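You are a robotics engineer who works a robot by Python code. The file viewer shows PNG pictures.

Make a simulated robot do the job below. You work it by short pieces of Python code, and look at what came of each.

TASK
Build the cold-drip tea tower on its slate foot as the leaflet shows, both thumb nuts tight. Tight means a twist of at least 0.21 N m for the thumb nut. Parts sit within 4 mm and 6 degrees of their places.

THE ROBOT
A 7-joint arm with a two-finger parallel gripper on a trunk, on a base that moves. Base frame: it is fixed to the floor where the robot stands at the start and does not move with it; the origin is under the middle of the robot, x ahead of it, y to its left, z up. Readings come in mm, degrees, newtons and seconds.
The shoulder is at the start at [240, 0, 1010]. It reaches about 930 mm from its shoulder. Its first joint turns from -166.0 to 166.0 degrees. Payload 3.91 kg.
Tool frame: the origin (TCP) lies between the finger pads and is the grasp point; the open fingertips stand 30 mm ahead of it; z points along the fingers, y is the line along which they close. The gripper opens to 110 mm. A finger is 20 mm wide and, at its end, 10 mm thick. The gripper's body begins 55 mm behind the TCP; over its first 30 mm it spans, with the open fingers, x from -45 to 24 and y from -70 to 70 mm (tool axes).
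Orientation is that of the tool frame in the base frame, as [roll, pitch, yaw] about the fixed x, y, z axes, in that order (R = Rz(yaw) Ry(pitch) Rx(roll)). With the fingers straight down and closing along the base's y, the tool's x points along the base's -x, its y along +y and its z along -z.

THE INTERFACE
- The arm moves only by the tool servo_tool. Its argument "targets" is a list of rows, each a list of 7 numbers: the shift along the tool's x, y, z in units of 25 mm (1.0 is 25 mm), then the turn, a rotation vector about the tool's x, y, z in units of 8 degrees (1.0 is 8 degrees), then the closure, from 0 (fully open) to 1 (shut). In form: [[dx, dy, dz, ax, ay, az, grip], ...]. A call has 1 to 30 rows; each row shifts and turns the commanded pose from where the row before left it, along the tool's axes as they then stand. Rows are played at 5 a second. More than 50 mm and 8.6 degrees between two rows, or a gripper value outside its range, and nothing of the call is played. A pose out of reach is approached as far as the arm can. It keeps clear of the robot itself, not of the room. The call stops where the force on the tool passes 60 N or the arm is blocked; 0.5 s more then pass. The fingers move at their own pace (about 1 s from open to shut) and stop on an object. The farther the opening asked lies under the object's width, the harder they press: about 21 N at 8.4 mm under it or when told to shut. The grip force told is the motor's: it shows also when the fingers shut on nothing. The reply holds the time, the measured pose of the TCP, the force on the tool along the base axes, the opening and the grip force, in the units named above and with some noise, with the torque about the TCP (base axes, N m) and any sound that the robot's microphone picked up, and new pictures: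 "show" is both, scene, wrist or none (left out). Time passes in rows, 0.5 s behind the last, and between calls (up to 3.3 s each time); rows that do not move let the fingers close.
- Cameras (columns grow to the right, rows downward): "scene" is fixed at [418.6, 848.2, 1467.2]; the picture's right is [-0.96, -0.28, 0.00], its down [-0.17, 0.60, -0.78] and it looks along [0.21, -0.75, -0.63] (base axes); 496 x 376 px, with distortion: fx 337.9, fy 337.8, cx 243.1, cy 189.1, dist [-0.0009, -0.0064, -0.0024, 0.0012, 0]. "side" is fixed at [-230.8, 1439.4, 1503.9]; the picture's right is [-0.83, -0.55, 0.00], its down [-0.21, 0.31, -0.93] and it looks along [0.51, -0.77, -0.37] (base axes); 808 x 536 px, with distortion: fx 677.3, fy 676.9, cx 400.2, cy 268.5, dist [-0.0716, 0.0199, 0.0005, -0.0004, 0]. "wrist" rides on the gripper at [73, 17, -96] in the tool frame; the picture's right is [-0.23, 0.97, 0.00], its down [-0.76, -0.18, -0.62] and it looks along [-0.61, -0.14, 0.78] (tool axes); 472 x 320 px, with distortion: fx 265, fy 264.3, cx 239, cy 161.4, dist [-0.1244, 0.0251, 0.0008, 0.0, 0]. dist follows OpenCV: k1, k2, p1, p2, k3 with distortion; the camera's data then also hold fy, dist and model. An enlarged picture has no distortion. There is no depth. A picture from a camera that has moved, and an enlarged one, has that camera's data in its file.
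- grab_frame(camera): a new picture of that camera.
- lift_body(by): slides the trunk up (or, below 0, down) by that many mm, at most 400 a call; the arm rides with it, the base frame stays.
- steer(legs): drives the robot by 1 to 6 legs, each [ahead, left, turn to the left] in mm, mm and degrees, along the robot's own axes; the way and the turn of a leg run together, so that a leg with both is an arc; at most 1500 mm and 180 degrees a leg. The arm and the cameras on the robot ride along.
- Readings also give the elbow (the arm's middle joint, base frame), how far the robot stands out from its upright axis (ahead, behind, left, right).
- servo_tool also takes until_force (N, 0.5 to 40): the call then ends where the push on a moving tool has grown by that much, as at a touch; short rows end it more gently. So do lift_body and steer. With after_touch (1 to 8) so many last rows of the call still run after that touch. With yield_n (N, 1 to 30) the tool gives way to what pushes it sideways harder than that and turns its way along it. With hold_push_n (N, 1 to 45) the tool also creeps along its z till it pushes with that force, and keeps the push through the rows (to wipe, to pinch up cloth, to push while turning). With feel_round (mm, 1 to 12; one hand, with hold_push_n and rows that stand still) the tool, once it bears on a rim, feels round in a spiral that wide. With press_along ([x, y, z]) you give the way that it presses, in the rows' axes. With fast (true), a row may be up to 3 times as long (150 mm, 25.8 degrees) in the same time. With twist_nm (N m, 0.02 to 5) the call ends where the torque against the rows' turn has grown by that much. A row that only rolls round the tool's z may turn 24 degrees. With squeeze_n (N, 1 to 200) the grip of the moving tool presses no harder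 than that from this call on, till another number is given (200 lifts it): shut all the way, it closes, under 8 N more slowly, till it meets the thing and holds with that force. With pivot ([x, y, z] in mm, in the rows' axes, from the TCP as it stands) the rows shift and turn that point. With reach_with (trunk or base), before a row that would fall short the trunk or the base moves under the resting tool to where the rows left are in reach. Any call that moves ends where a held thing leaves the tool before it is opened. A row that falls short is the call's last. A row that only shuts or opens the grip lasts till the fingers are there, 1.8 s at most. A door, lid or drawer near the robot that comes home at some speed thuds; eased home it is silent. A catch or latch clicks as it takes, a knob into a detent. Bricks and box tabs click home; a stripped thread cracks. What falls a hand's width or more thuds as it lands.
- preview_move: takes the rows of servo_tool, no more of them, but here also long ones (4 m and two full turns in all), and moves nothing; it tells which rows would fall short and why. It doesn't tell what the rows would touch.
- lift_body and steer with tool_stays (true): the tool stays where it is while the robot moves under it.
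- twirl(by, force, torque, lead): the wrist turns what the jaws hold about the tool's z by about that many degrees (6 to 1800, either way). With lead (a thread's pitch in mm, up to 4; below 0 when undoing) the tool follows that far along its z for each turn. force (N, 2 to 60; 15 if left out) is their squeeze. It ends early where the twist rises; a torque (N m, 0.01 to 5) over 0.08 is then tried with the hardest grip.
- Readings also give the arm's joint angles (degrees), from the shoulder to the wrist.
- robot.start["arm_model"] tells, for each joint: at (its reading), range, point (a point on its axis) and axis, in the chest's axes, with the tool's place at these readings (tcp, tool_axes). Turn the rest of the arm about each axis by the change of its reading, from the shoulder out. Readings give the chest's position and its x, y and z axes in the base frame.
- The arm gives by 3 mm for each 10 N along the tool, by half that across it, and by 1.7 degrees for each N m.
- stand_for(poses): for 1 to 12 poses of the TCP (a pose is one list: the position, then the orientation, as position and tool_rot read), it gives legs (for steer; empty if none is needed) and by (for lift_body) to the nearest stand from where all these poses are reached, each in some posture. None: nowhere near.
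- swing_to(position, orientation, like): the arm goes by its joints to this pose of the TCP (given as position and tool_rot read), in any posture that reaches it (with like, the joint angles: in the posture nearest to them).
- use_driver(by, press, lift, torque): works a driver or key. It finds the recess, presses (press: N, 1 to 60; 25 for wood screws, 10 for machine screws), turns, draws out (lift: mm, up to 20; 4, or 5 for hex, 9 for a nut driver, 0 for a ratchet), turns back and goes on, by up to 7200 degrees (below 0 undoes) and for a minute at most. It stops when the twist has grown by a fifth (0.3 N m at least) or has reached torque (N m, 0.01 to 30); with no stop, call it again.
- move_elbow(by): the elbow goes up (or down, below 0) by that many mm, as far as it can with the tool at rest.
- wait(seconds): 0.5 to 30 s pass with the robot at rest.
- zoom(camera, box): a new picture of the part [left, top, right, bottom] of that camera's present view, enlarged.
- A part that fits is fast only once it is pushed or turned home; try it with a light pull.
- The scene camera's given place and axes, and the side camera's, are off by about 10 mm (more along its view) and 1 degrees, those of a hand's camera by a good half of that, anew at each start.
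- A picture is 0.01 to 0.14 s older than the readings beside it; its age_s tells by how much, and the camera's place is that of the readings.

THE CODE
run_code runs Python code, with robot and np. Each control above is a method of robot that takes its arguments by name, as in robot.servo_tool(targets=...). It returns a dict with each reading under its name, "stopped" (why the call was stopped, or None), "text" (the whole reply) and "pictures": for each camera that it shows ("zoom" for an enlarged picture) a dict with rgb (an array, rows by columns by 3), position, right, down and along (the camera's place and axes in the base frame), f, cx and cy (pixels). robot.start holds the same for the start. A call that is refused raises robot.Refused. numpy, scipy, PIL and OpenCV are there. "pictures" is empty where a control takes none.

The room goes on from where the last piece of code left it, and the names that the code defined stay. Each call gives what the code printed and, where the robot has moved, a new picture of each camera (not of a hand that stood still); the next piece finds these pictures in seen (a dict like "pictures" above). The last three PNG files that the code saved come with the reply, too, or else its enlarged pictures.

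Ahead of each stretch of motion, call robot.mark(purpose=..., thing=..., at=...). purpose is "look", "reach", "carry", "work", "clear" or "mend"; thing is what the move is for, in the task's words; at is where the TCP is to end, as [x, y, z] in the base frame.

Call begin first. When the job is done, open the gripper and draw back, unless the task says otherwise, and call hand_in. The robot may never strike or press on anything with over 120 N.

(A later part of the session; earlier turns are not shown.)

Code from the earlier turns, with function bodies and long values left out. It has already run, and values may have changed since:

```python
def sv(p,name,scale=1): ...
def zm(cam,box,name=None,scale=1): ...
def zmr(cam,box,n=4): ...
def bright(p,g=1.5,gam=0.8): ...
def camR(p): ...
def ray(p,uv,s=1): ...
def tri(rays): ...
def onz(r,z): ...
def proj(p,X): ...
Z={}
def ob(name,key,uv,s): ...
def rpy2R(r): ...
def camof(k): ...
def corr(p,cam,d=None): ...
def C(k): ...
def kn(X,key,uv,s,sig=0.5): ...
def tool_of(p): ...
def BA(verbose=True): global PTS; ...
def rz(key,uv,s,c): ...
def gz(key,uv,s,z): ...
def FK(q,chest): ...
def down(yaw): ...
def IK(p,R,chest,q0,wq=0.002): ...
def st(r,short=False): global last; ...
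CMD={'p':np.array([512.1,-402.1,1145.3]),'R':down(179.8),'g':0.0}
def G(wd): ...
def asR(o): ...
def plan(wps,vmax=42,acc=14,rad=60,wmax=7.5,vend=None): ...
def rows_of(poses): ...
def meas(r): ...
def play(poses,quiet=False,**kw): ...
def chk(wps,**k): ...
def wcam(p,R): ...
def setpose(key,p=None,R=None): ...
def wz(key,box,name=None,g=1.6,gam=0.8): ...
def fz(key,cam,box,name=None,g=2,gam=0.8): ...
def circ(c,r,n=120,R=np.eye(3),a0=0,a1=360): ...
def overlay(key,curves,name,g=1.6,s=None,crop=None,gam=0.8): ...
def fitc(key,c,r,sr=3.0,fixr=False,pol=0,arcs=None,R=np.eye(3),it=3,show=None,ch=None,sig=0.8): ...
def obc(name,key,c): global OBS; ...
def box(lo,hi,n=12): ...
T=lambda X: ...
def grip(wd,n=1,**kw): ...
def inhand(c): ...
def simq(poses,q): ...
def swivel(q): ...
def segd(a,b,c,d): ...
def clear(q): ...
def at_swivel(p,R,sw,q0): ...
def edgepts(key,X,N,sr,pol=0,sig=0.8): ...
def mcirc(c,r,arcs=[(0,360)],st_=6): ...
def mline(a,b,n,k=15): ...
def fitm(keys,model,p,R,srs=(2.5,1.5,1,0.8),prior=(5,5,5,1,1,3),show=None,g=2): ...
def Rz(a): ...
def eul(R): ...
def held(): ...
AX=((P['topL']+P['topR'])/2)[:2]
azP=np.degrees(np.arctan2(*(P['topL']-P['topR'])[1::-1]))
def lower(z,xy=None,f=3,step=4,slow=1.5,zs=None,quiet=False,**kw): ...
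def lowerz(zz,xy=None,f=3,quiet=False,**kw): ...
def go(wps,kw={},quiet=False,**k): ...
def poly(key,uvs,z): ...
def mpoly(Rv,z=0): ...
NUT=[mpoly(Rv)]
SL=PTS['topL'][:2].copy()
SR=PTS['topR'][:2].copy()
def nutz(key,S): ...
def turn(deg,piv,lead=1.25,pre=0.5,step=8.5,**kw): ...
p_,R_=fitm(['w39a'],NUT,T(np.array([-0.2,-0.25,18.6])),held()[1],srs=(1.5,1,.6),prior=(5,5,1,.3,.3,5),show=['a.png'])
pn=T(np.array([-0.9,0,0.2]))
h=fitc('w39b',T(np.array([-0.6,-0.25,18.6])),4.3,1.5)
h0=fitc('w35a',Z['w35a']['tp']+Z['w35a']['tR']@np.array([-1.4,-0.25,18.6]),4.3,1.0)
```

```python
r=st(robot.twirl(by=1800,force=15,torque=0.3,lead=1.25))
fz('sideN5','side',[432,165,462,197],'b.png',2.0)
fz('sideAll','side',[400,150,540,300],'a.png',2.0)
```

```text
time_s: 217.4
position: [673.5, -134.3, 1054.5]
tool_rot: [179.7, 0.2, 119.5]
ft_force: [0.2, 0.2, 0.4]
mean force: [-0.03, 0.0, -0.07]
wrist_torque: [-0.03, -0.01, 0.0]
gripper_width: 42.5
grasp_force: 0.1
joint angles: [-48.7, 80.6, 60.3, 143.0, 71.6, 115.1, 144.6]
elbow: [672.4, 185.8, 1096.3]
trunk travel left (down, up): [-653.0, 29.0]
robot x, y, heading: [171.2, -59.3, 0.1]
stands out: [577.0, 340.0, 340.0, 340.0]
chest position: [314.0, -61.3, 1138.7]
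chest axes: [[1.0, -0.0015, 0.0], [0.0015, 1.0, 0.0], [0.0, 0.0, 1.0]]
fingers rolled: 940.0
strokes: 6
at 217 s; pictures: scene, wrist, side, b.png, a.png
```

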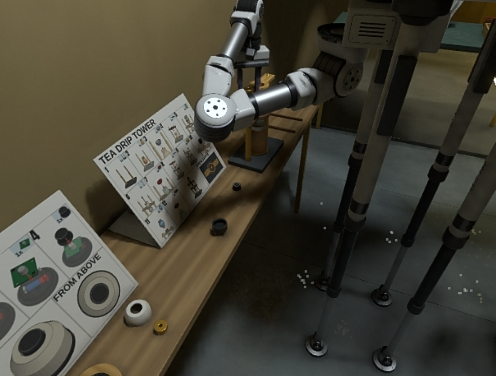

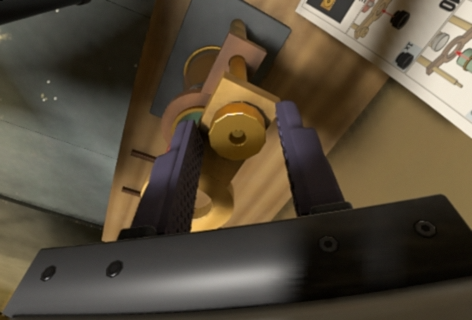

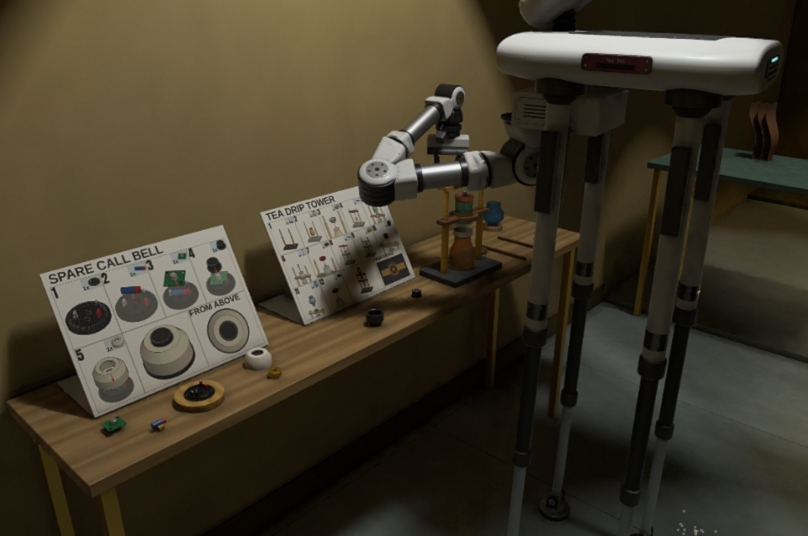

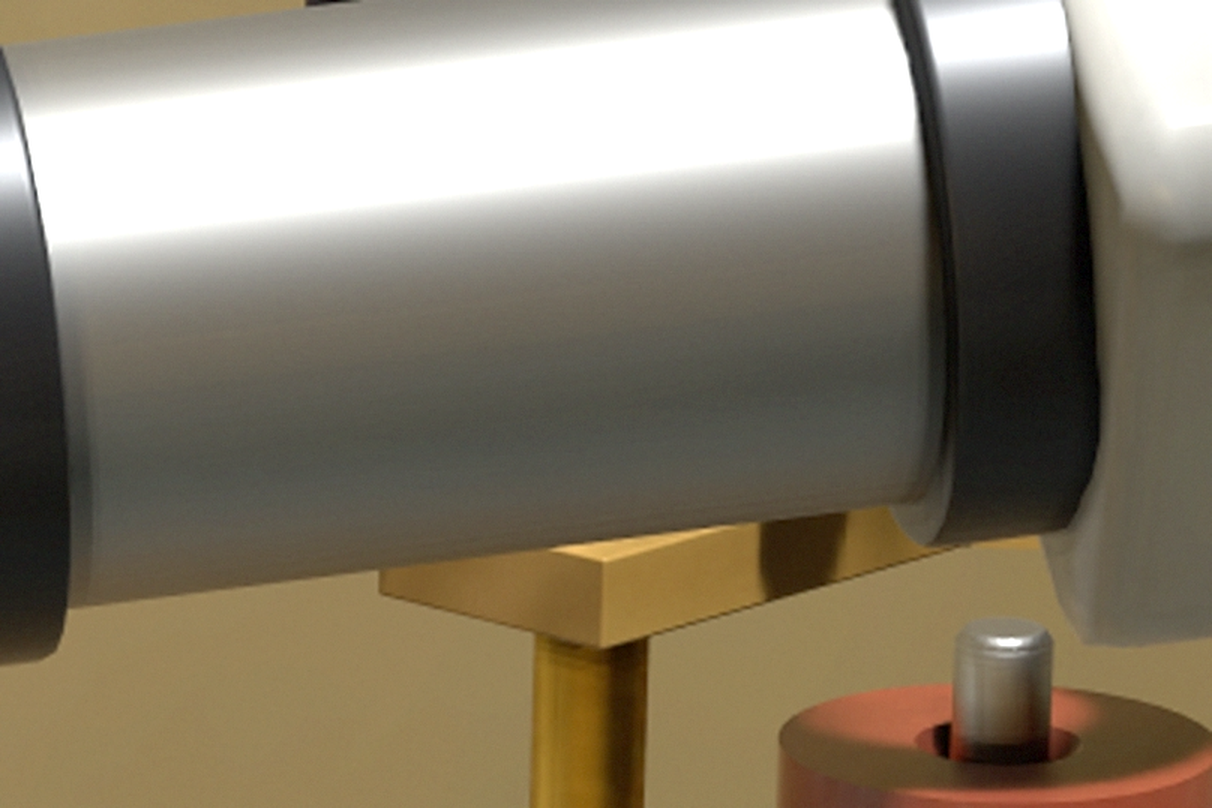

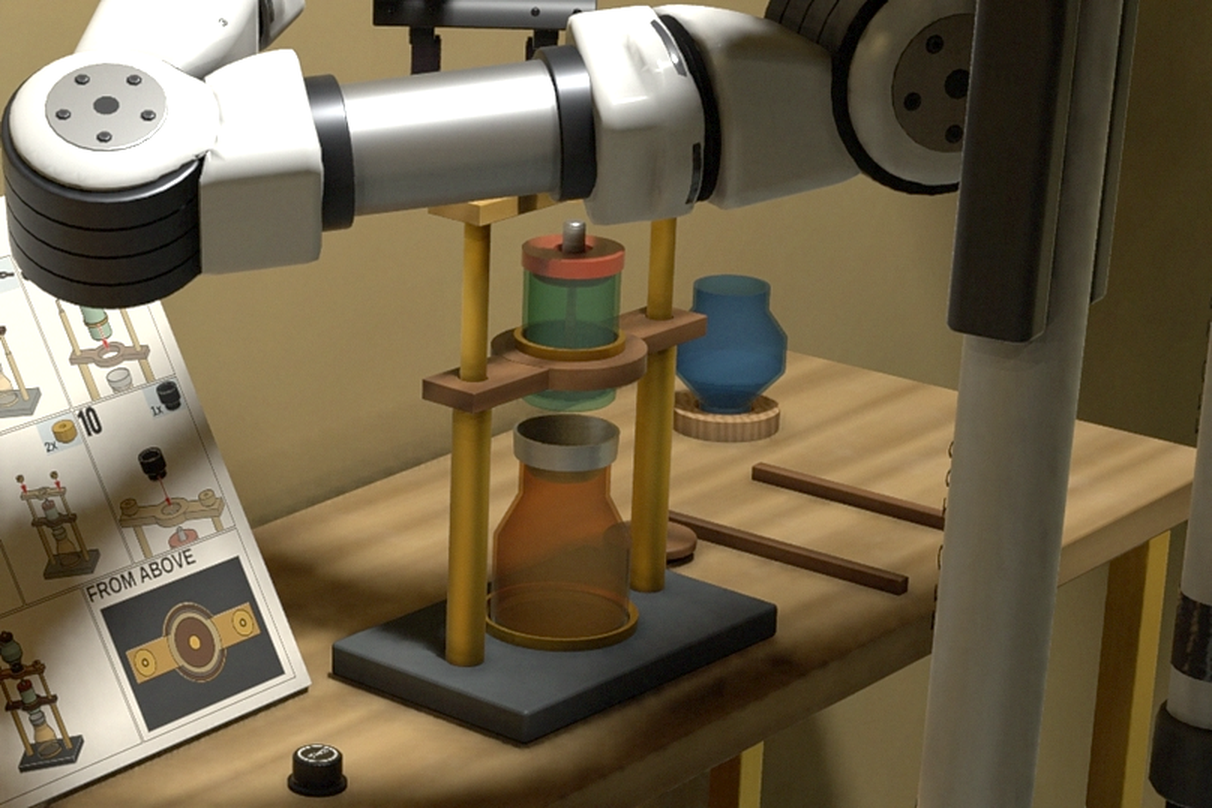

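```python
print({k:v for k,v in r.items() if k not in('pictures','text')})
CMD['p']=np.array(r['position'])+[0.3,0,-0.5]; CMD['R']=rpy2R(r['tool_rot']); CMD['g']=G(r['gripper_width'])
wz('w40a',[160,60,320,200],'a.png')
h=fitc('w40a',T(np.array([0,0,18.6])),4.3,1.5);print(h,inhand(h[0]))
fz('sceneN5','scene',[235,68,265,98],'c.png',2.0)
```

```text
{'stopped': None, 'time_s': 217.4, 'position': [673.5, -134.3, 1054.5], 'tool_rot': [179.7, 0.2, 119.5], 'ft_force': [0.2, 0.2, 0.4], 'mean force': [-0.03, 0.0, -0.07], 'wrist_torque': [-0.03, -0.01, 0.0], 'gripper_width': 42.5, 'grasp_force': 0.1, 'joint angles': [-48.7, 80.6, 60.3, 143.0, 71.6, 115.1, 144.6], 'elbow': [672.4, 185.8, 1096.3], 'trunk travel left (down, up)': [-653.0, 29.0], 'robot x, y, heading': [171.2, -59.3, 0.1], 'stands out': [577.0, 340.0, 340.0, 340.0], 'chest position': [314.0, -61.3, 1138.7], 'chest axes': [[1.0, -0.0015, 0.0], [0.0015, 1.0, 0.0], [0.0, 0.0, 1.0]], 'fingers rolled': 940.0, 'strokes': 6}
w40a reading-cmd [0.1 1.1 0.4]
(array([ 673.78, -134.25, 1035.4 ]), np.float64(4.41), 0.07, 100) [ 0.12 -0.09 18.6 ]
at 217 s; pictures: a.png, c.png
```

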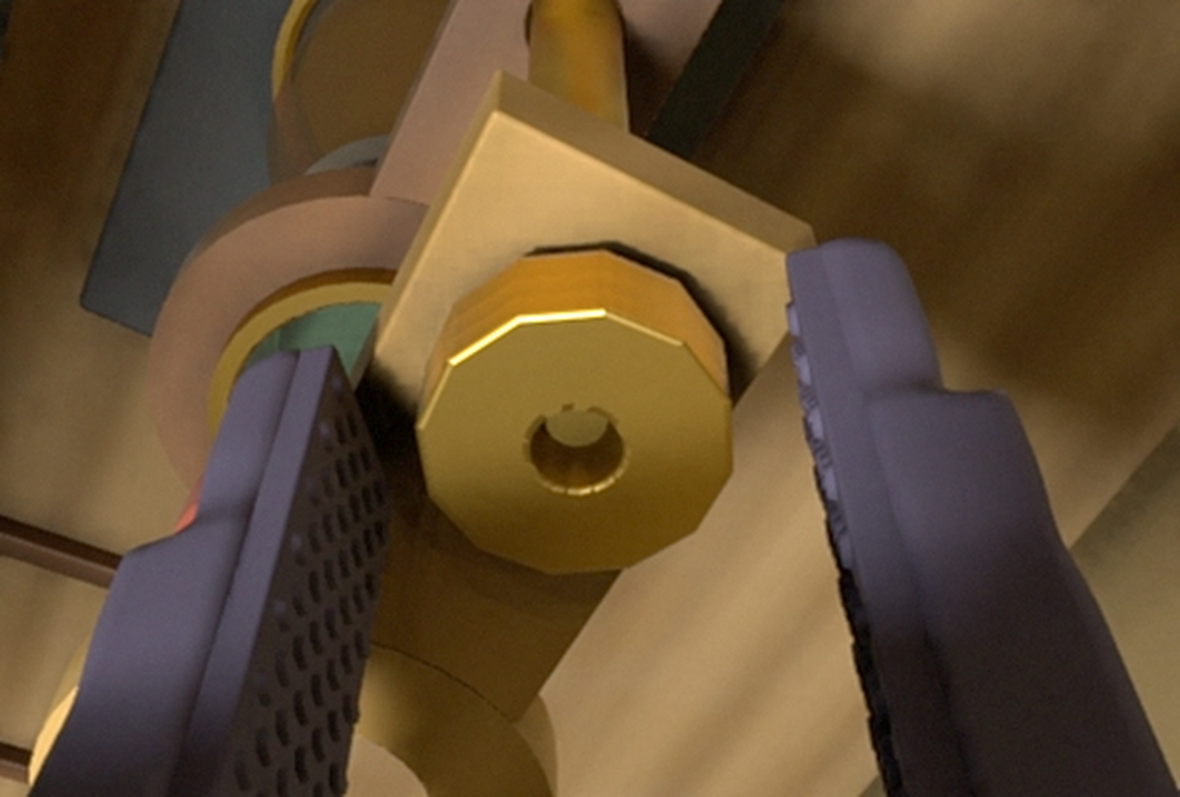

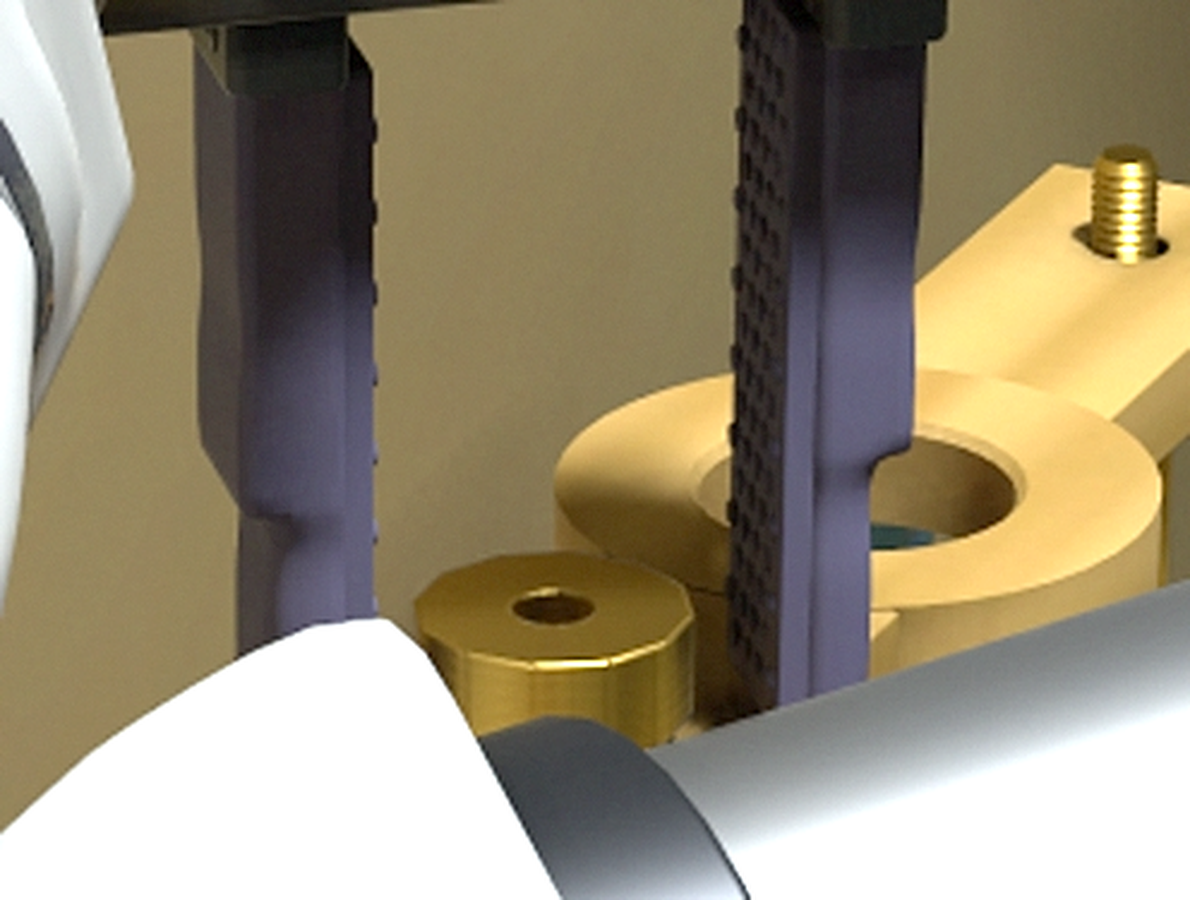

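```python
print(rz('sceneN5',(553,607),2.4,SL),rz('sceneN3',(556,571),2.4,SL))
r=st(robot.twirl(by=900,force=15,torque=0.3,lead=1.25))
print(r['stopped'])
fz('sceneN6','scene',[235,68,265,98],'c.png',2.0)
```

```text
(-0.1, 1035.0) (0.2, 1038.9)
time_s: 276.1
position: [675.2, -134.7, 1054.4]
tool_rot: [-179.6, 0.0, 146.4]
ft_force: [-0.2, 0.0, 0.3]
mean force: [0.18, 0.14, -0.15]
wrist_torque: [0.02, -0.01, 0.0]
gripper_width: 42.6
grasp_force: 0.0
joint angles: [-50.4, 83.3, 61.8, 142.5, 70.7, 111.9, 119.2]
elbow: [666.5, 197.2, 1113.5]
trunk travel left (down, up): [-653.0, 29.0]
robot x, y, heading: [171.2, -59.3, 0.1]
stands out: [575.0, 340.0, 340.0, 340.0]
chest position: [314.0, -61.3, 1138.7]
chest axes: [[1.0, -0.0015, 0.0], [0.0015, 1.0, 0.0], [0.0, 0.0, 1.0]]
fingers rolled: 680.0
strokes: 6
stopped: it turns too hard, or the strokes slip, at about 0.26 N m
it turns too hard, or the strokes slip, at about 0.26 N m
at 276 s; pictures: scene, wrist, side, c.png
```

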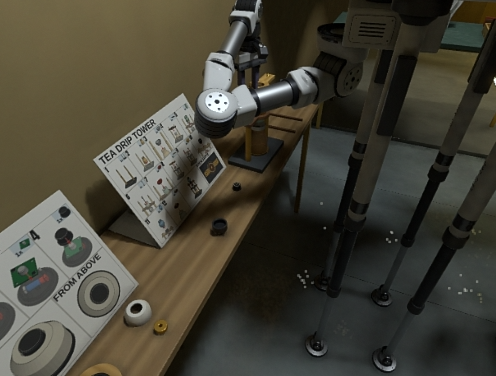

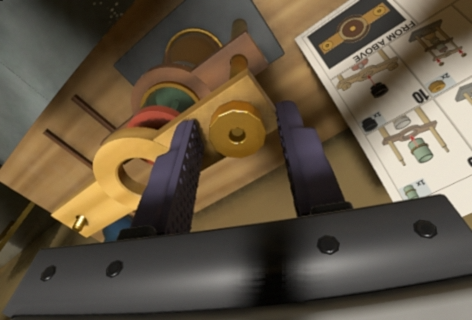

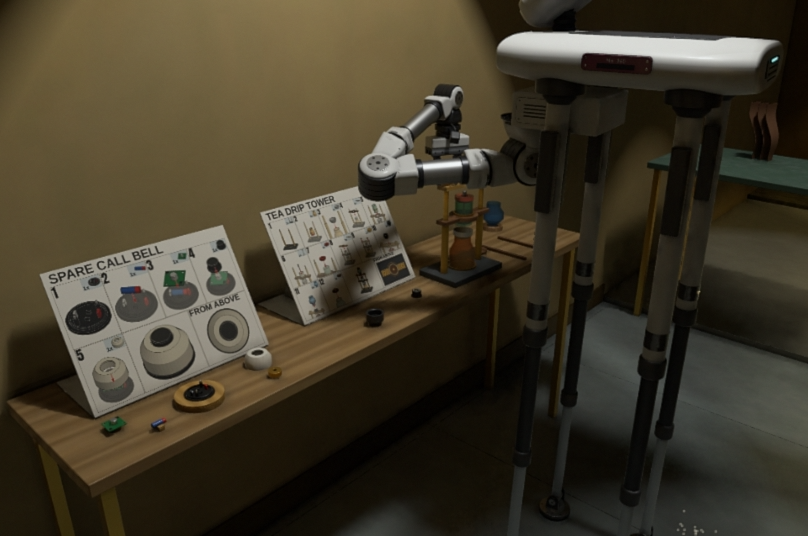

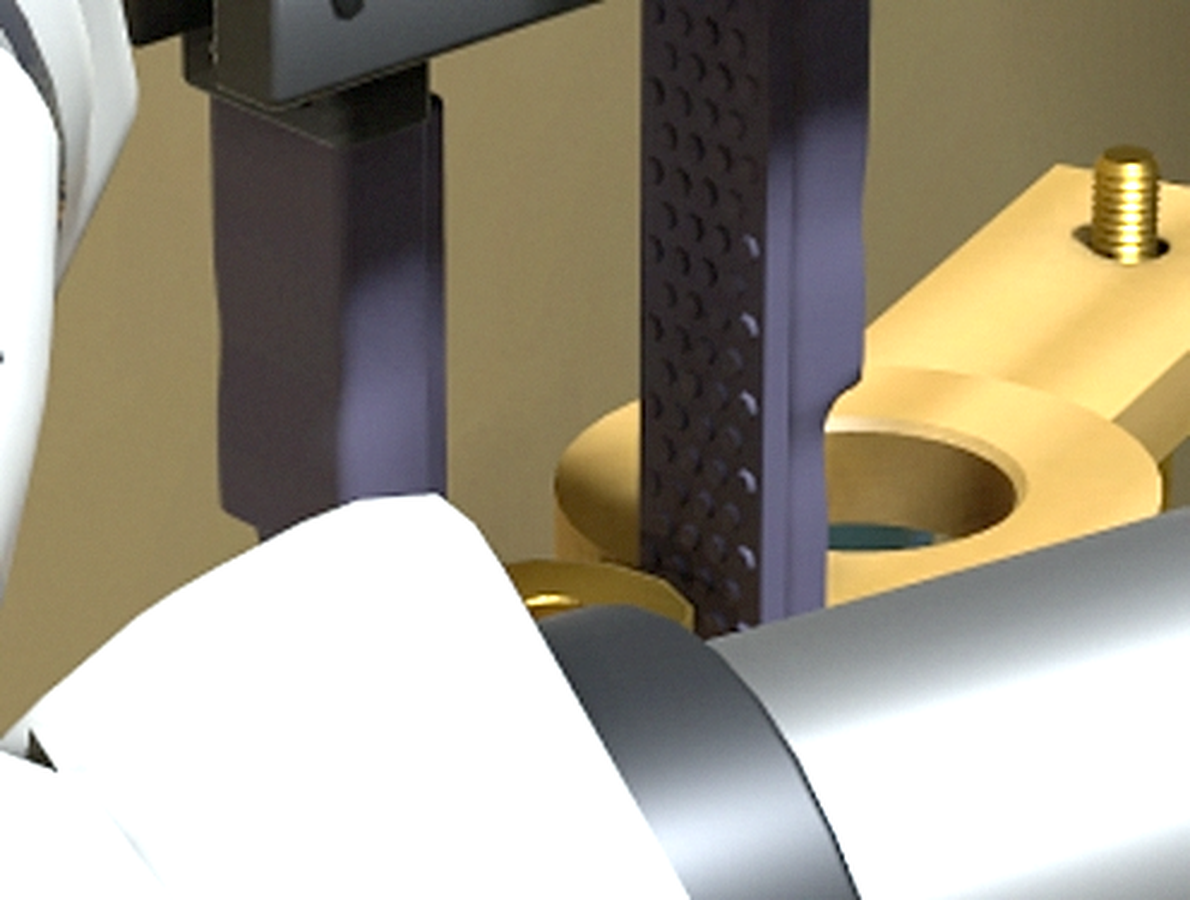

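```python
CMD['p']=np.array(r['position'])+[0.0,0,-0.8]; CMD['R']=rpy2R(r['tool_rot']); CMD['g']=G(r['gripper_width'])
print(swivel(last['joint angles']))
c=np.array([702.2,535.5]); p=CMD['p']
print('dome',gz('sceneC',(398,644),2.4,774),gz('sideD',(318,518),1.5,774),[rz('sideD',uv,1.5,gz('sideD',(318,518),1.5,774)) for uv in [(218,600),(429,590)]])
robot.mark(purpose='reach',thing='second thumb nut',at=[c[0],c[1],772])
wp=[((p[0],p[1],1092),150,44),((715,60,1090),215,46),((715,400,980),305,46),((c[0],c[1],900),343,46),((c[0],c[1],825),347,46)]
kw_=dict(rad=[25,120,70,30],vmax=47,wmax=8.4,acc=17)
ps=plan(wp,**kw_);print(len(ps))
go(wp,**kw_)
wz('w41a',[150,30,330,150],'a.png',1.6)
fz('sideN6','side',[428,158,498,198],'b.png',2.0)
```

```text
-16.6
dome [766.08 522.16 774.  ] [760.61 527.95 774.  ] [(-29.9, 751.4), (29.5, 747.0)]
29
time_s: 282.4
position: [702.0, 535.9, 825.0]
tool_rot: [-180.0, 0.1, -13.3]
ft_force: [-0.8, -0.3, 0.0]
wrist_torque: [-0.03, 0.01, 0.02]
gripper_width: 45.7
grasp_force: 0.0
joint angles: [-91.9, 84.2, 98.7, 55.1, 89.9, 79.6, 49.6]
elbow: [436.6, 300.1, 1097.6]
joints allow a turn about the tool's z of: [120.0, -220.0]
trunk travel left (down, up): [-653.0, 29.0]
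robot x, y, heading: [171.2, -59.3, 0.1]
stands out: [622.0, 340.0, 657.0, 340.0]
chest position: [314.0, -61.3, 1138.0]
chest axes: [[1.0, -0.0015, 0.0], [0.0015, 1.0, 0.0], [0.0, 0.0, 1.0]]
  err [-0.2  0.4  0. ] [ 0.02  0.1  -0.3 ]
w41a reading-cmd [-0.2  0.5  0.1]
at 282 s; pictures: scene, wrist, side, a.png, b.png
```

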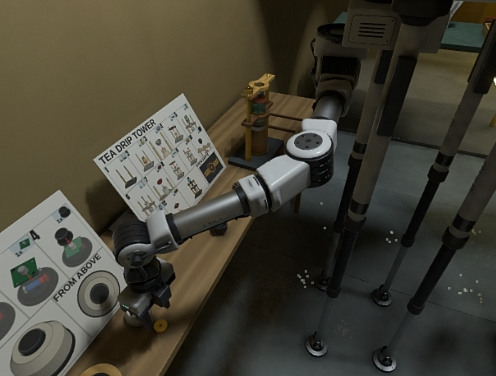

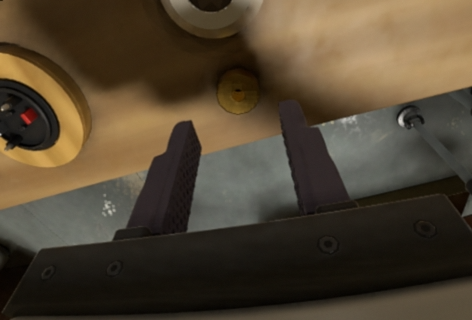

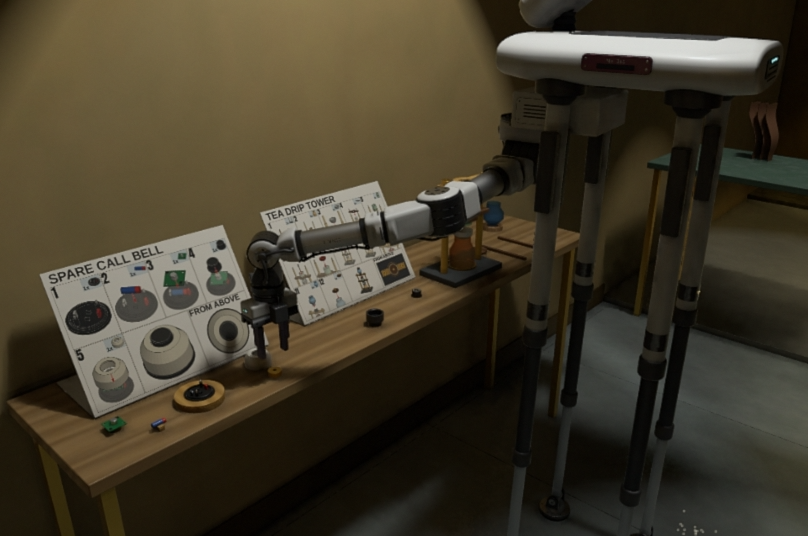

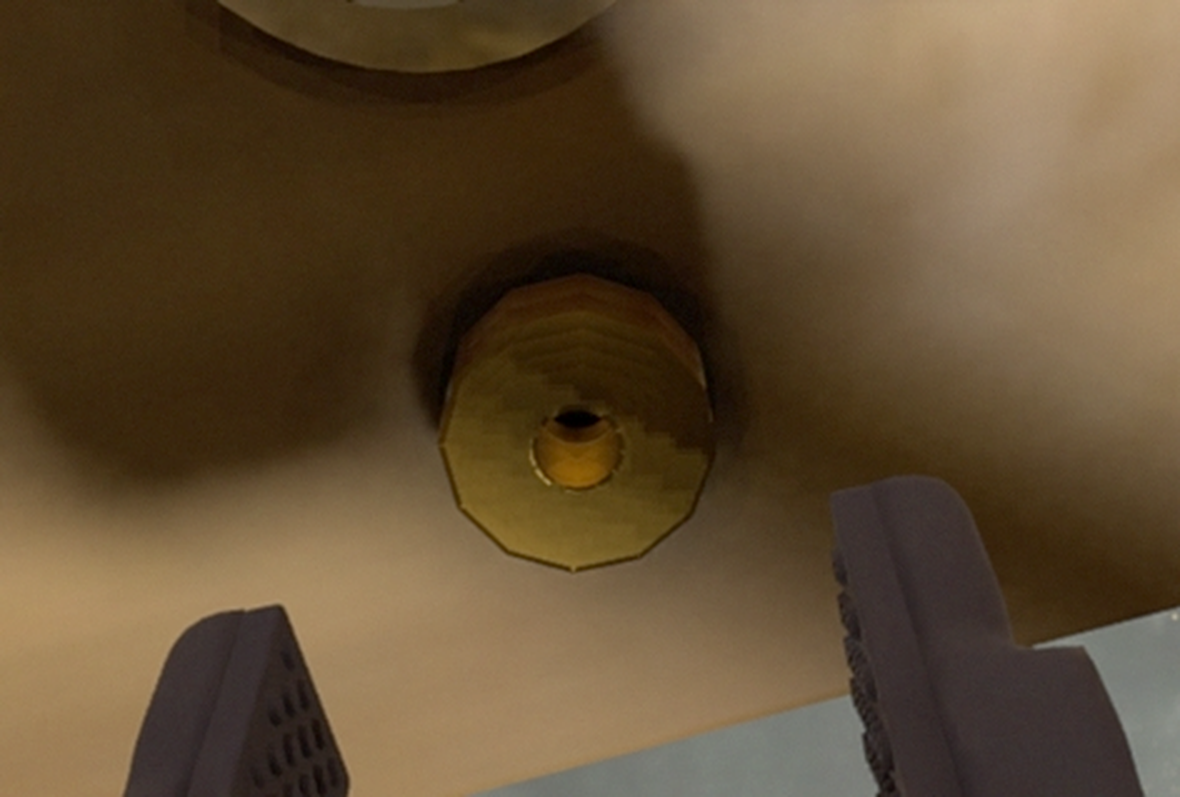

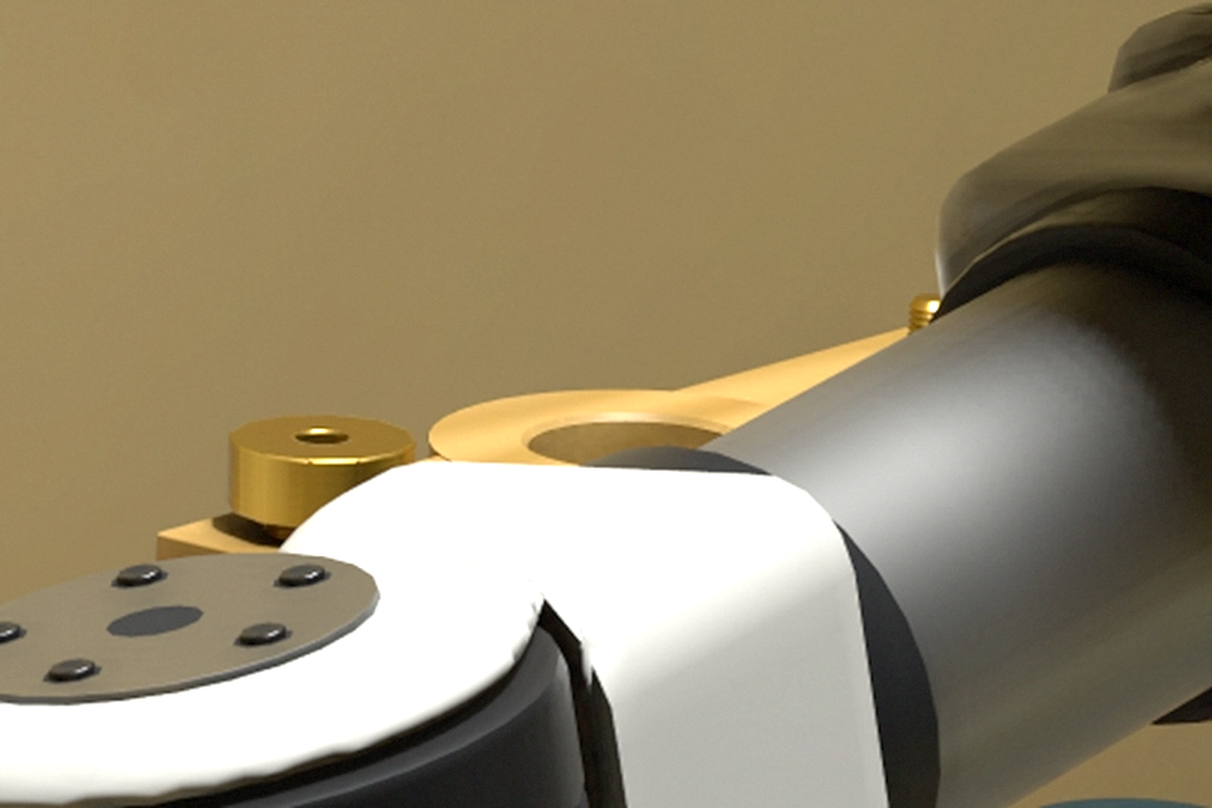

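```python
print(rz('sideN6',(322,436),1.5,SL))
c,Rv2,a=poly('w41a',[(573,573),(641,558),(697,513),(716,453),(700,385),(652,331),(581,310),(509,324),(457,374),(439,443),(459,509),(507,554)],753.2);print(c,Rv2,a)
yw=min([a-8.7+30*k+90 for k in range(-12,12)],key=lambda y:abs(y+13));print(yw)
t=c+down(yw)@np.array([0.3,0.2,0])
go([((t[0],t[1],772),yw,42)],vmax=20,acc=10,quiet=True)
wz('w42a',[190,85,290,175],None)
p_,R_=fitm(['w42a'],NUT,c,Rz(a),srs=(1.5,1,.6),prior=(5,5,1,.3,.3,3),show=['a.png']);print(p_,eul(R_),inhand(p_))
```

```text
(-0.3, 1034.7)
[701.48 535.75 753.2 ] 14.949209769901165 2.802299740006797
-5.897700259993201
[701.0, 535.9, 773.2] [180.0, 0.2, -6.1] F [-0.2, -0.1, -0.1] T [0.0, 0.01, 0.01] w 43.0 0.0 stopped: None
  err [-0.8  0.4  1.2] [ 0.02  0.2  -0.2 ]
w42a reading-cmd [-0.5  1.4  0.1]
  fit: n 40 median px 0.1 sd [0.14 0.06 0.21 0.23 0.25 0.73]
[700.86 536.36 752.72] [-0.   -0.11  2.33] [-0.98 -0.75 19.28]
at 284 s; pictures: scene, wrist, side, a.png
```

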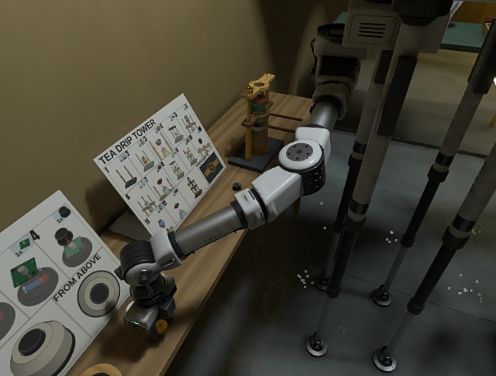

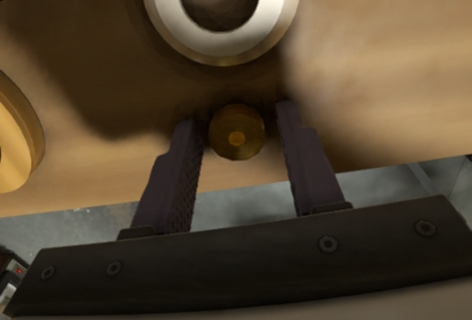

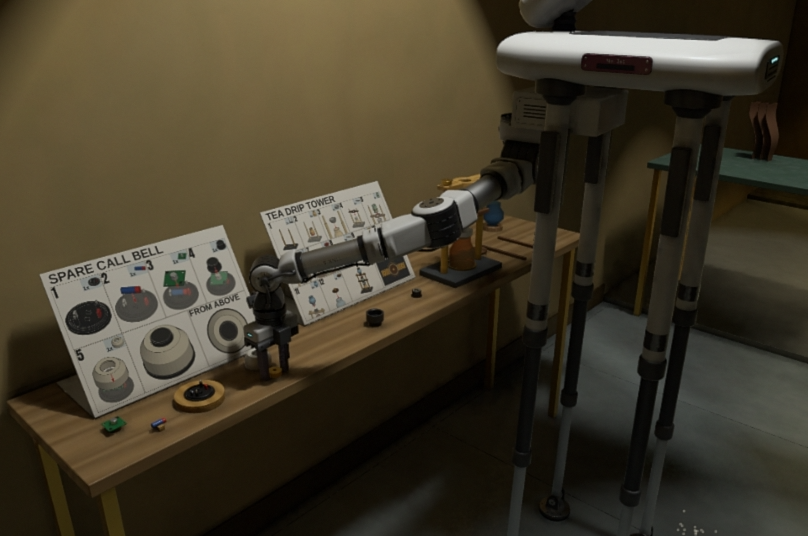

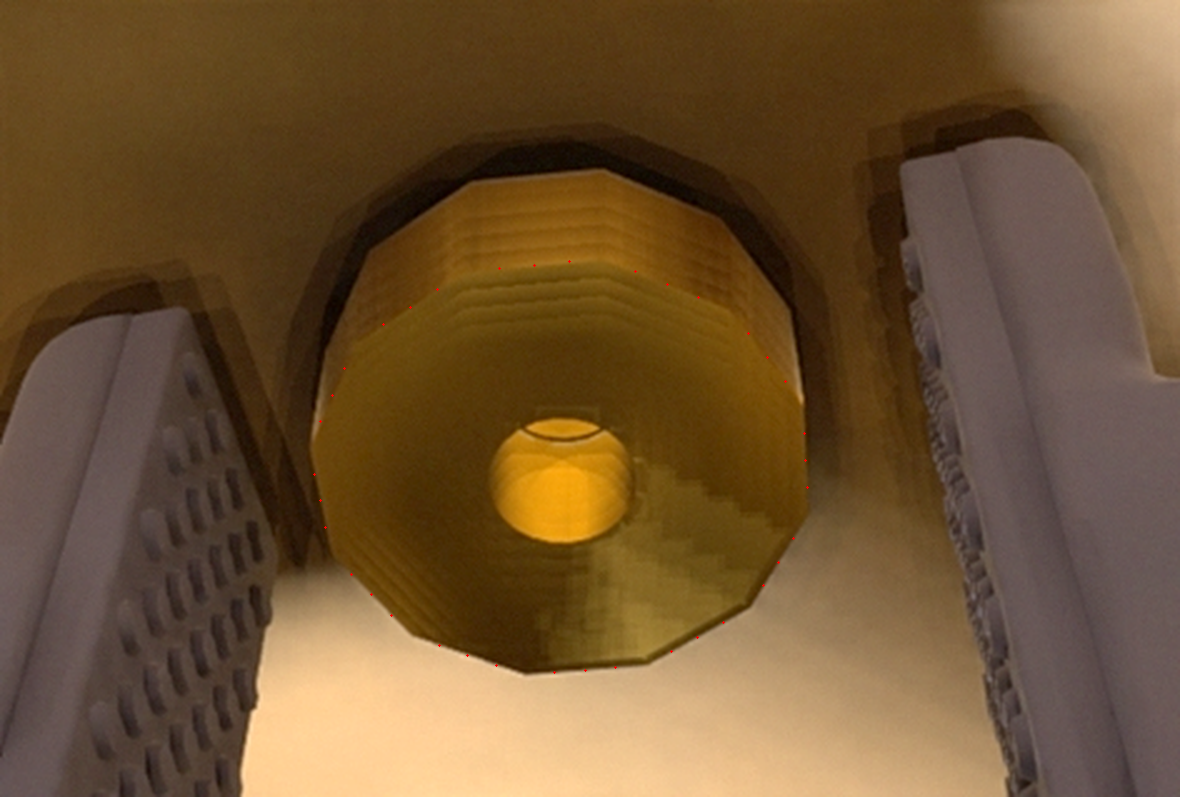

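```python
r=grip(16)
assert 25<r['gripper_width']<31
wz('w42b',[190,85,290,175],None)
h=fitc('w42b',T(np.array([-1,-0.2,19.3])),4.3,1.5);print(h,inhand(h[0]))
HOLD=(inhand(h[0]),CMD['R'].T@R_)
yw=35; t=SR-(down(yw)@HOLD[0])[:2]; c=CMD['p']
robot.mark(purpose='carry',thing='second thumb nut',at=[t[0],t[1],1058])
go([((c[0],c[1],890),None),((715,20,1115),22),((t[0],t[1],1118),yw),((t[0],t[1],1097),yw)],rad=[70,100,15],vmax=44)
wz('w43a',[160,40,320,190],'a.png',1.6)
fz('sideN7','side',[462,150,502,190],'b.png',2.0)
```

```text
[701.0, 535.9, 772.9] [180.0, 0.2, -6.1] F [0.3, 0.1, -0.8] T [-0.03, -0.01, -0.02] w 29.0 21.0 stopped: None
  err [-0.8  0.4  0.9] [ 0.02  0.2  -0.2 ]
w42b reading-cmd [-0.5  1.4 -0.2]
(array([700.61, 535.8 , 752.7 ]), np.float64(4.34), 0.08, 105) [-1.17 -0.16 19.3 ]
time_s: 290.5
position: [649.0, -286.4, 1099.5]
tool_rot: [-180.0, 0.2, 35.3]
ft_force: [0.1, -1.4, -1.2]
wrist_torque: [0.03, 0.02, -0.01]
gripper_width: 28.9
grasp_force: 21.1
joint angles: [-27.9, 110.5, 69.0, 130.4, 60.9, 91.6, -142.1]
elbow: [723.6, 66.0, 1277.4]
joints allow a turn about the tool's z of: [320.0, -30.0]
trunk travel left (down, up): [-653.0, 29.0]
robot x, y, heading: [171.2, -59.3, 0.1]
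stands out: [623.0, 340.0, 340.0, 340.0]
chest position: [313.6, -61.3, 1139.3]
chest axes: [[1.0, -0.0015, 0.0002], [0.0015, 1.0, 0.0], [-0.0002, 0.0, 1.0]]
  err [1.7 0.6 2.5] [-0.12  0.16  0.3 ]
w43a reading-cmd [ 0.2 -0.1  1.8]
at 290 s; pictures: scene, wrist, side, a.png, b.png
```

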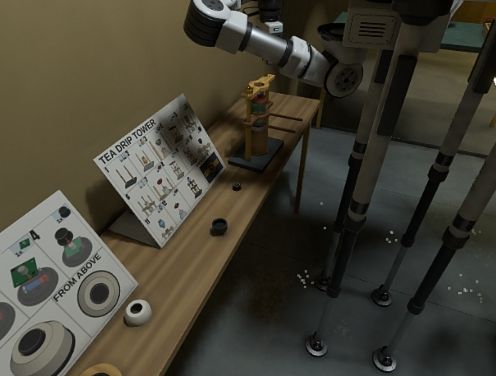

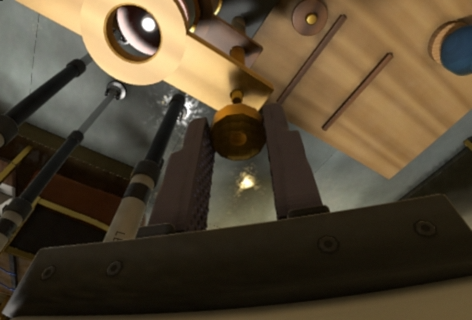

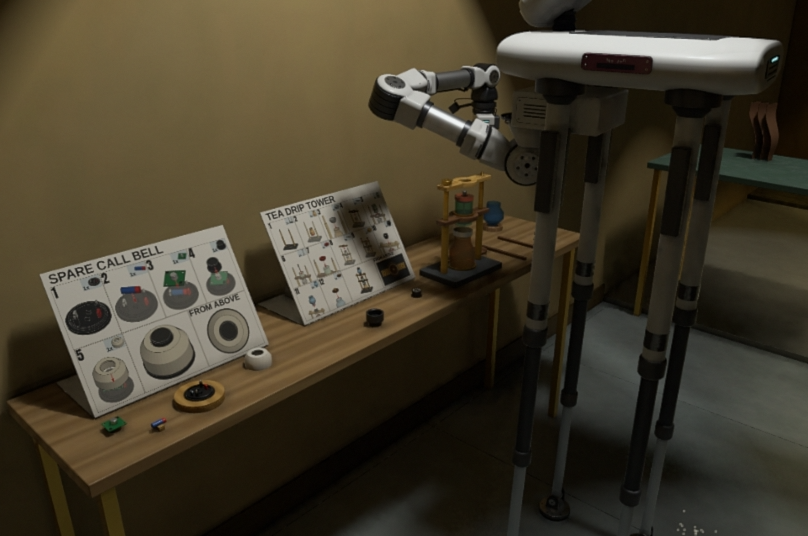

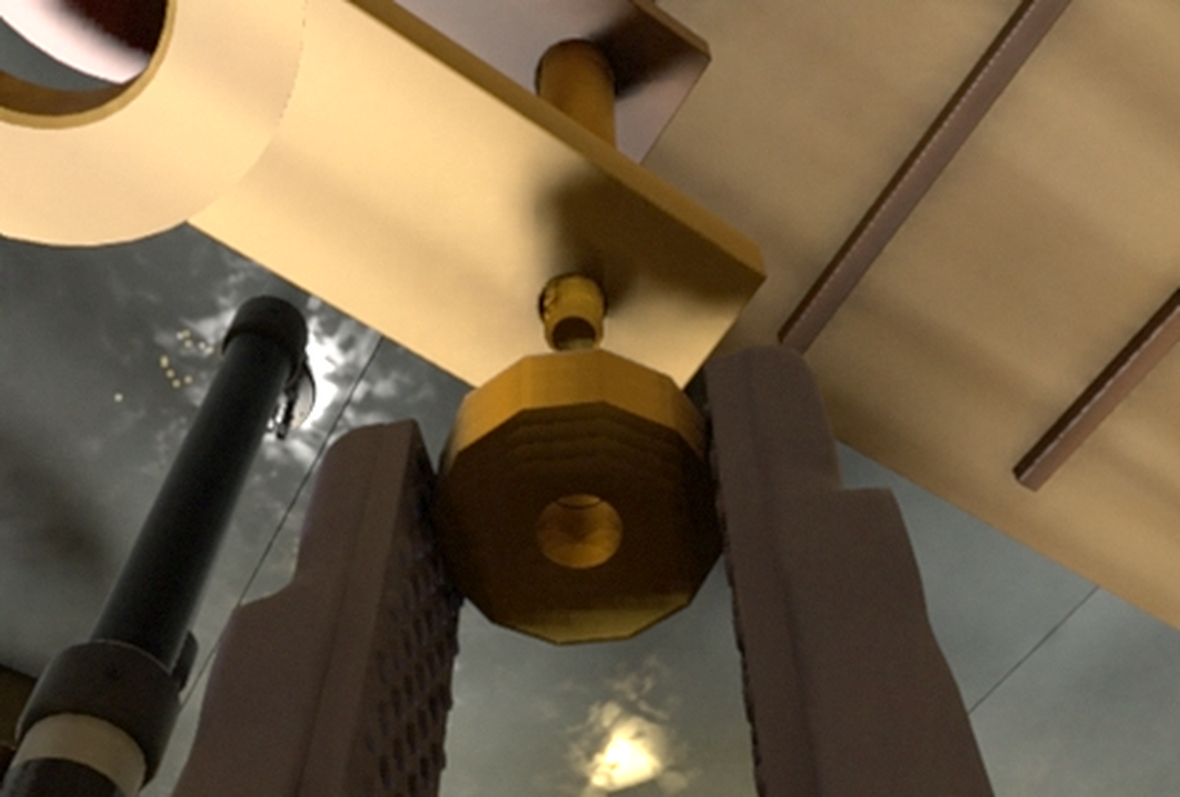

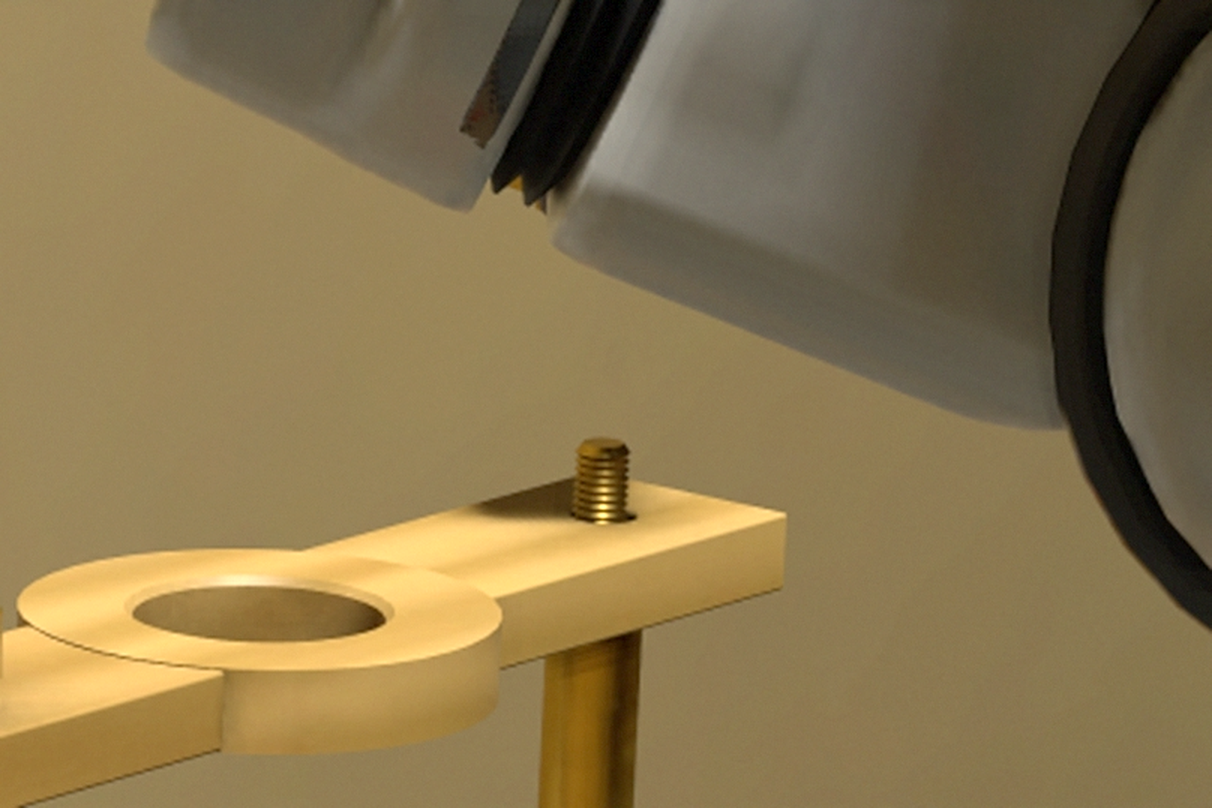

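```python
wz('w43b',[60,0,320,150],None)
Rm=rpy2R(last['tool_rot'])
for k in ('w43a','w43b'): setpose(k,R=Rm)
pr,Rr=fitm(['w43b'],[mcirc([0,0,0],34,[(36,144),(216,324)],3)],np.r_[AX,1019.9],Rz(azP),prior=(5,5,5,.05,.05,.01));print(pr)
dz=1019.9-pr[2]; print('dz',dz)
s=fitc('w43a',gz('w43a',(574,334),2.5,1030.1-1.3),2.9,0.6,fixr=True,arcs=[(-50,130)]);print(s)
h=fitc('w43a',CMD['p']+Rm@HOLD[0],4.3,1.0);print(h,(h[0]-CMD['p'])@Rm)
print([rz('sideN7',uv,1.5,SR) for uv in [(575,460),(630,460),(603,443)]])
```

```text
w43b reading-cmd [ 0.2 -0.1  1.8]
  fit: n 58 median px 0.08 sd [0.07 0.11 0.22 0.05 0.05 0.01]
[ 656.85 -211.17 1018.1 ]
dz 1.804900064159483
(array([ 643.56, -287.64, 1028.8 ]), 2.9, 0.04, 44)
(array([ 646.36, -287.42, 1077.7 ]), np.float64(4.39), 0.06, 115) [-0.94 -0.19 19.3 ]
[(-3.9, 1027.5), (3.9, 1027.8), (-0.0, 1030.1)]
at 290 s; pictures: 275_zoom.png
```

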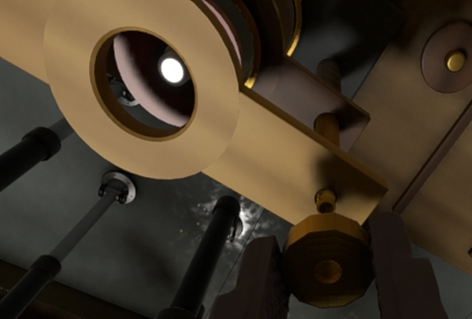

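```python
CMD['p'][2]+=1.8
p=CMD['p']
go([((p[0]-2.6,p[1]-0.2,1068),None)],vmax=12,acc=8,quiet=True)
fz('sideN8','side',[468,158,498,188],'b.png',2.0)
fz('sceneN8','scene',[253,58,283,88],'c.png',2.0)
wz('w44a',[60,0,320,190],'a.png'); setpose('w44a',R=rpy2R(last['tool_rot']))
pr,Rr=fitm(['w44a'],[mcirc([0,0,0],34,[(36,144),(216,324)],3)],np.r_[AX-[2.6,0],1019.9],Rz(azP),prior=(5,5,5,.05,.05,.01));print(pr,pr[:2]+[643.4-656.85,-287.7+211.17],CMD['p']+rpy2R(last['tool_rot'])@np.array([-0.95,-0.2,19.3]))
```

```text
[646.0, -285.9, 1067.7] [-179.9, 0.2, 35.2] F [-0.5, -0.4, -0.2] T [0.0, -0.01, 0.0] w 28.9 21.1 stopped: None
  err [ 1.3  1.3 -0.3] [-0.03  0.22  0.2 ]
w44a reading-cmd [ 1.   1.  -2.1]
  fit: n 56 median px 0.09 sd [0.07 0.11 0.18 0.05 0.05 0.01]
[ 656.9  -211.7  1021.16] [ 643.45 -288.23] [ 643.72 -287.59 1048.7 ]
at 292 s; pictures: scene, wrist, side, b.png, c.png, a.png
```

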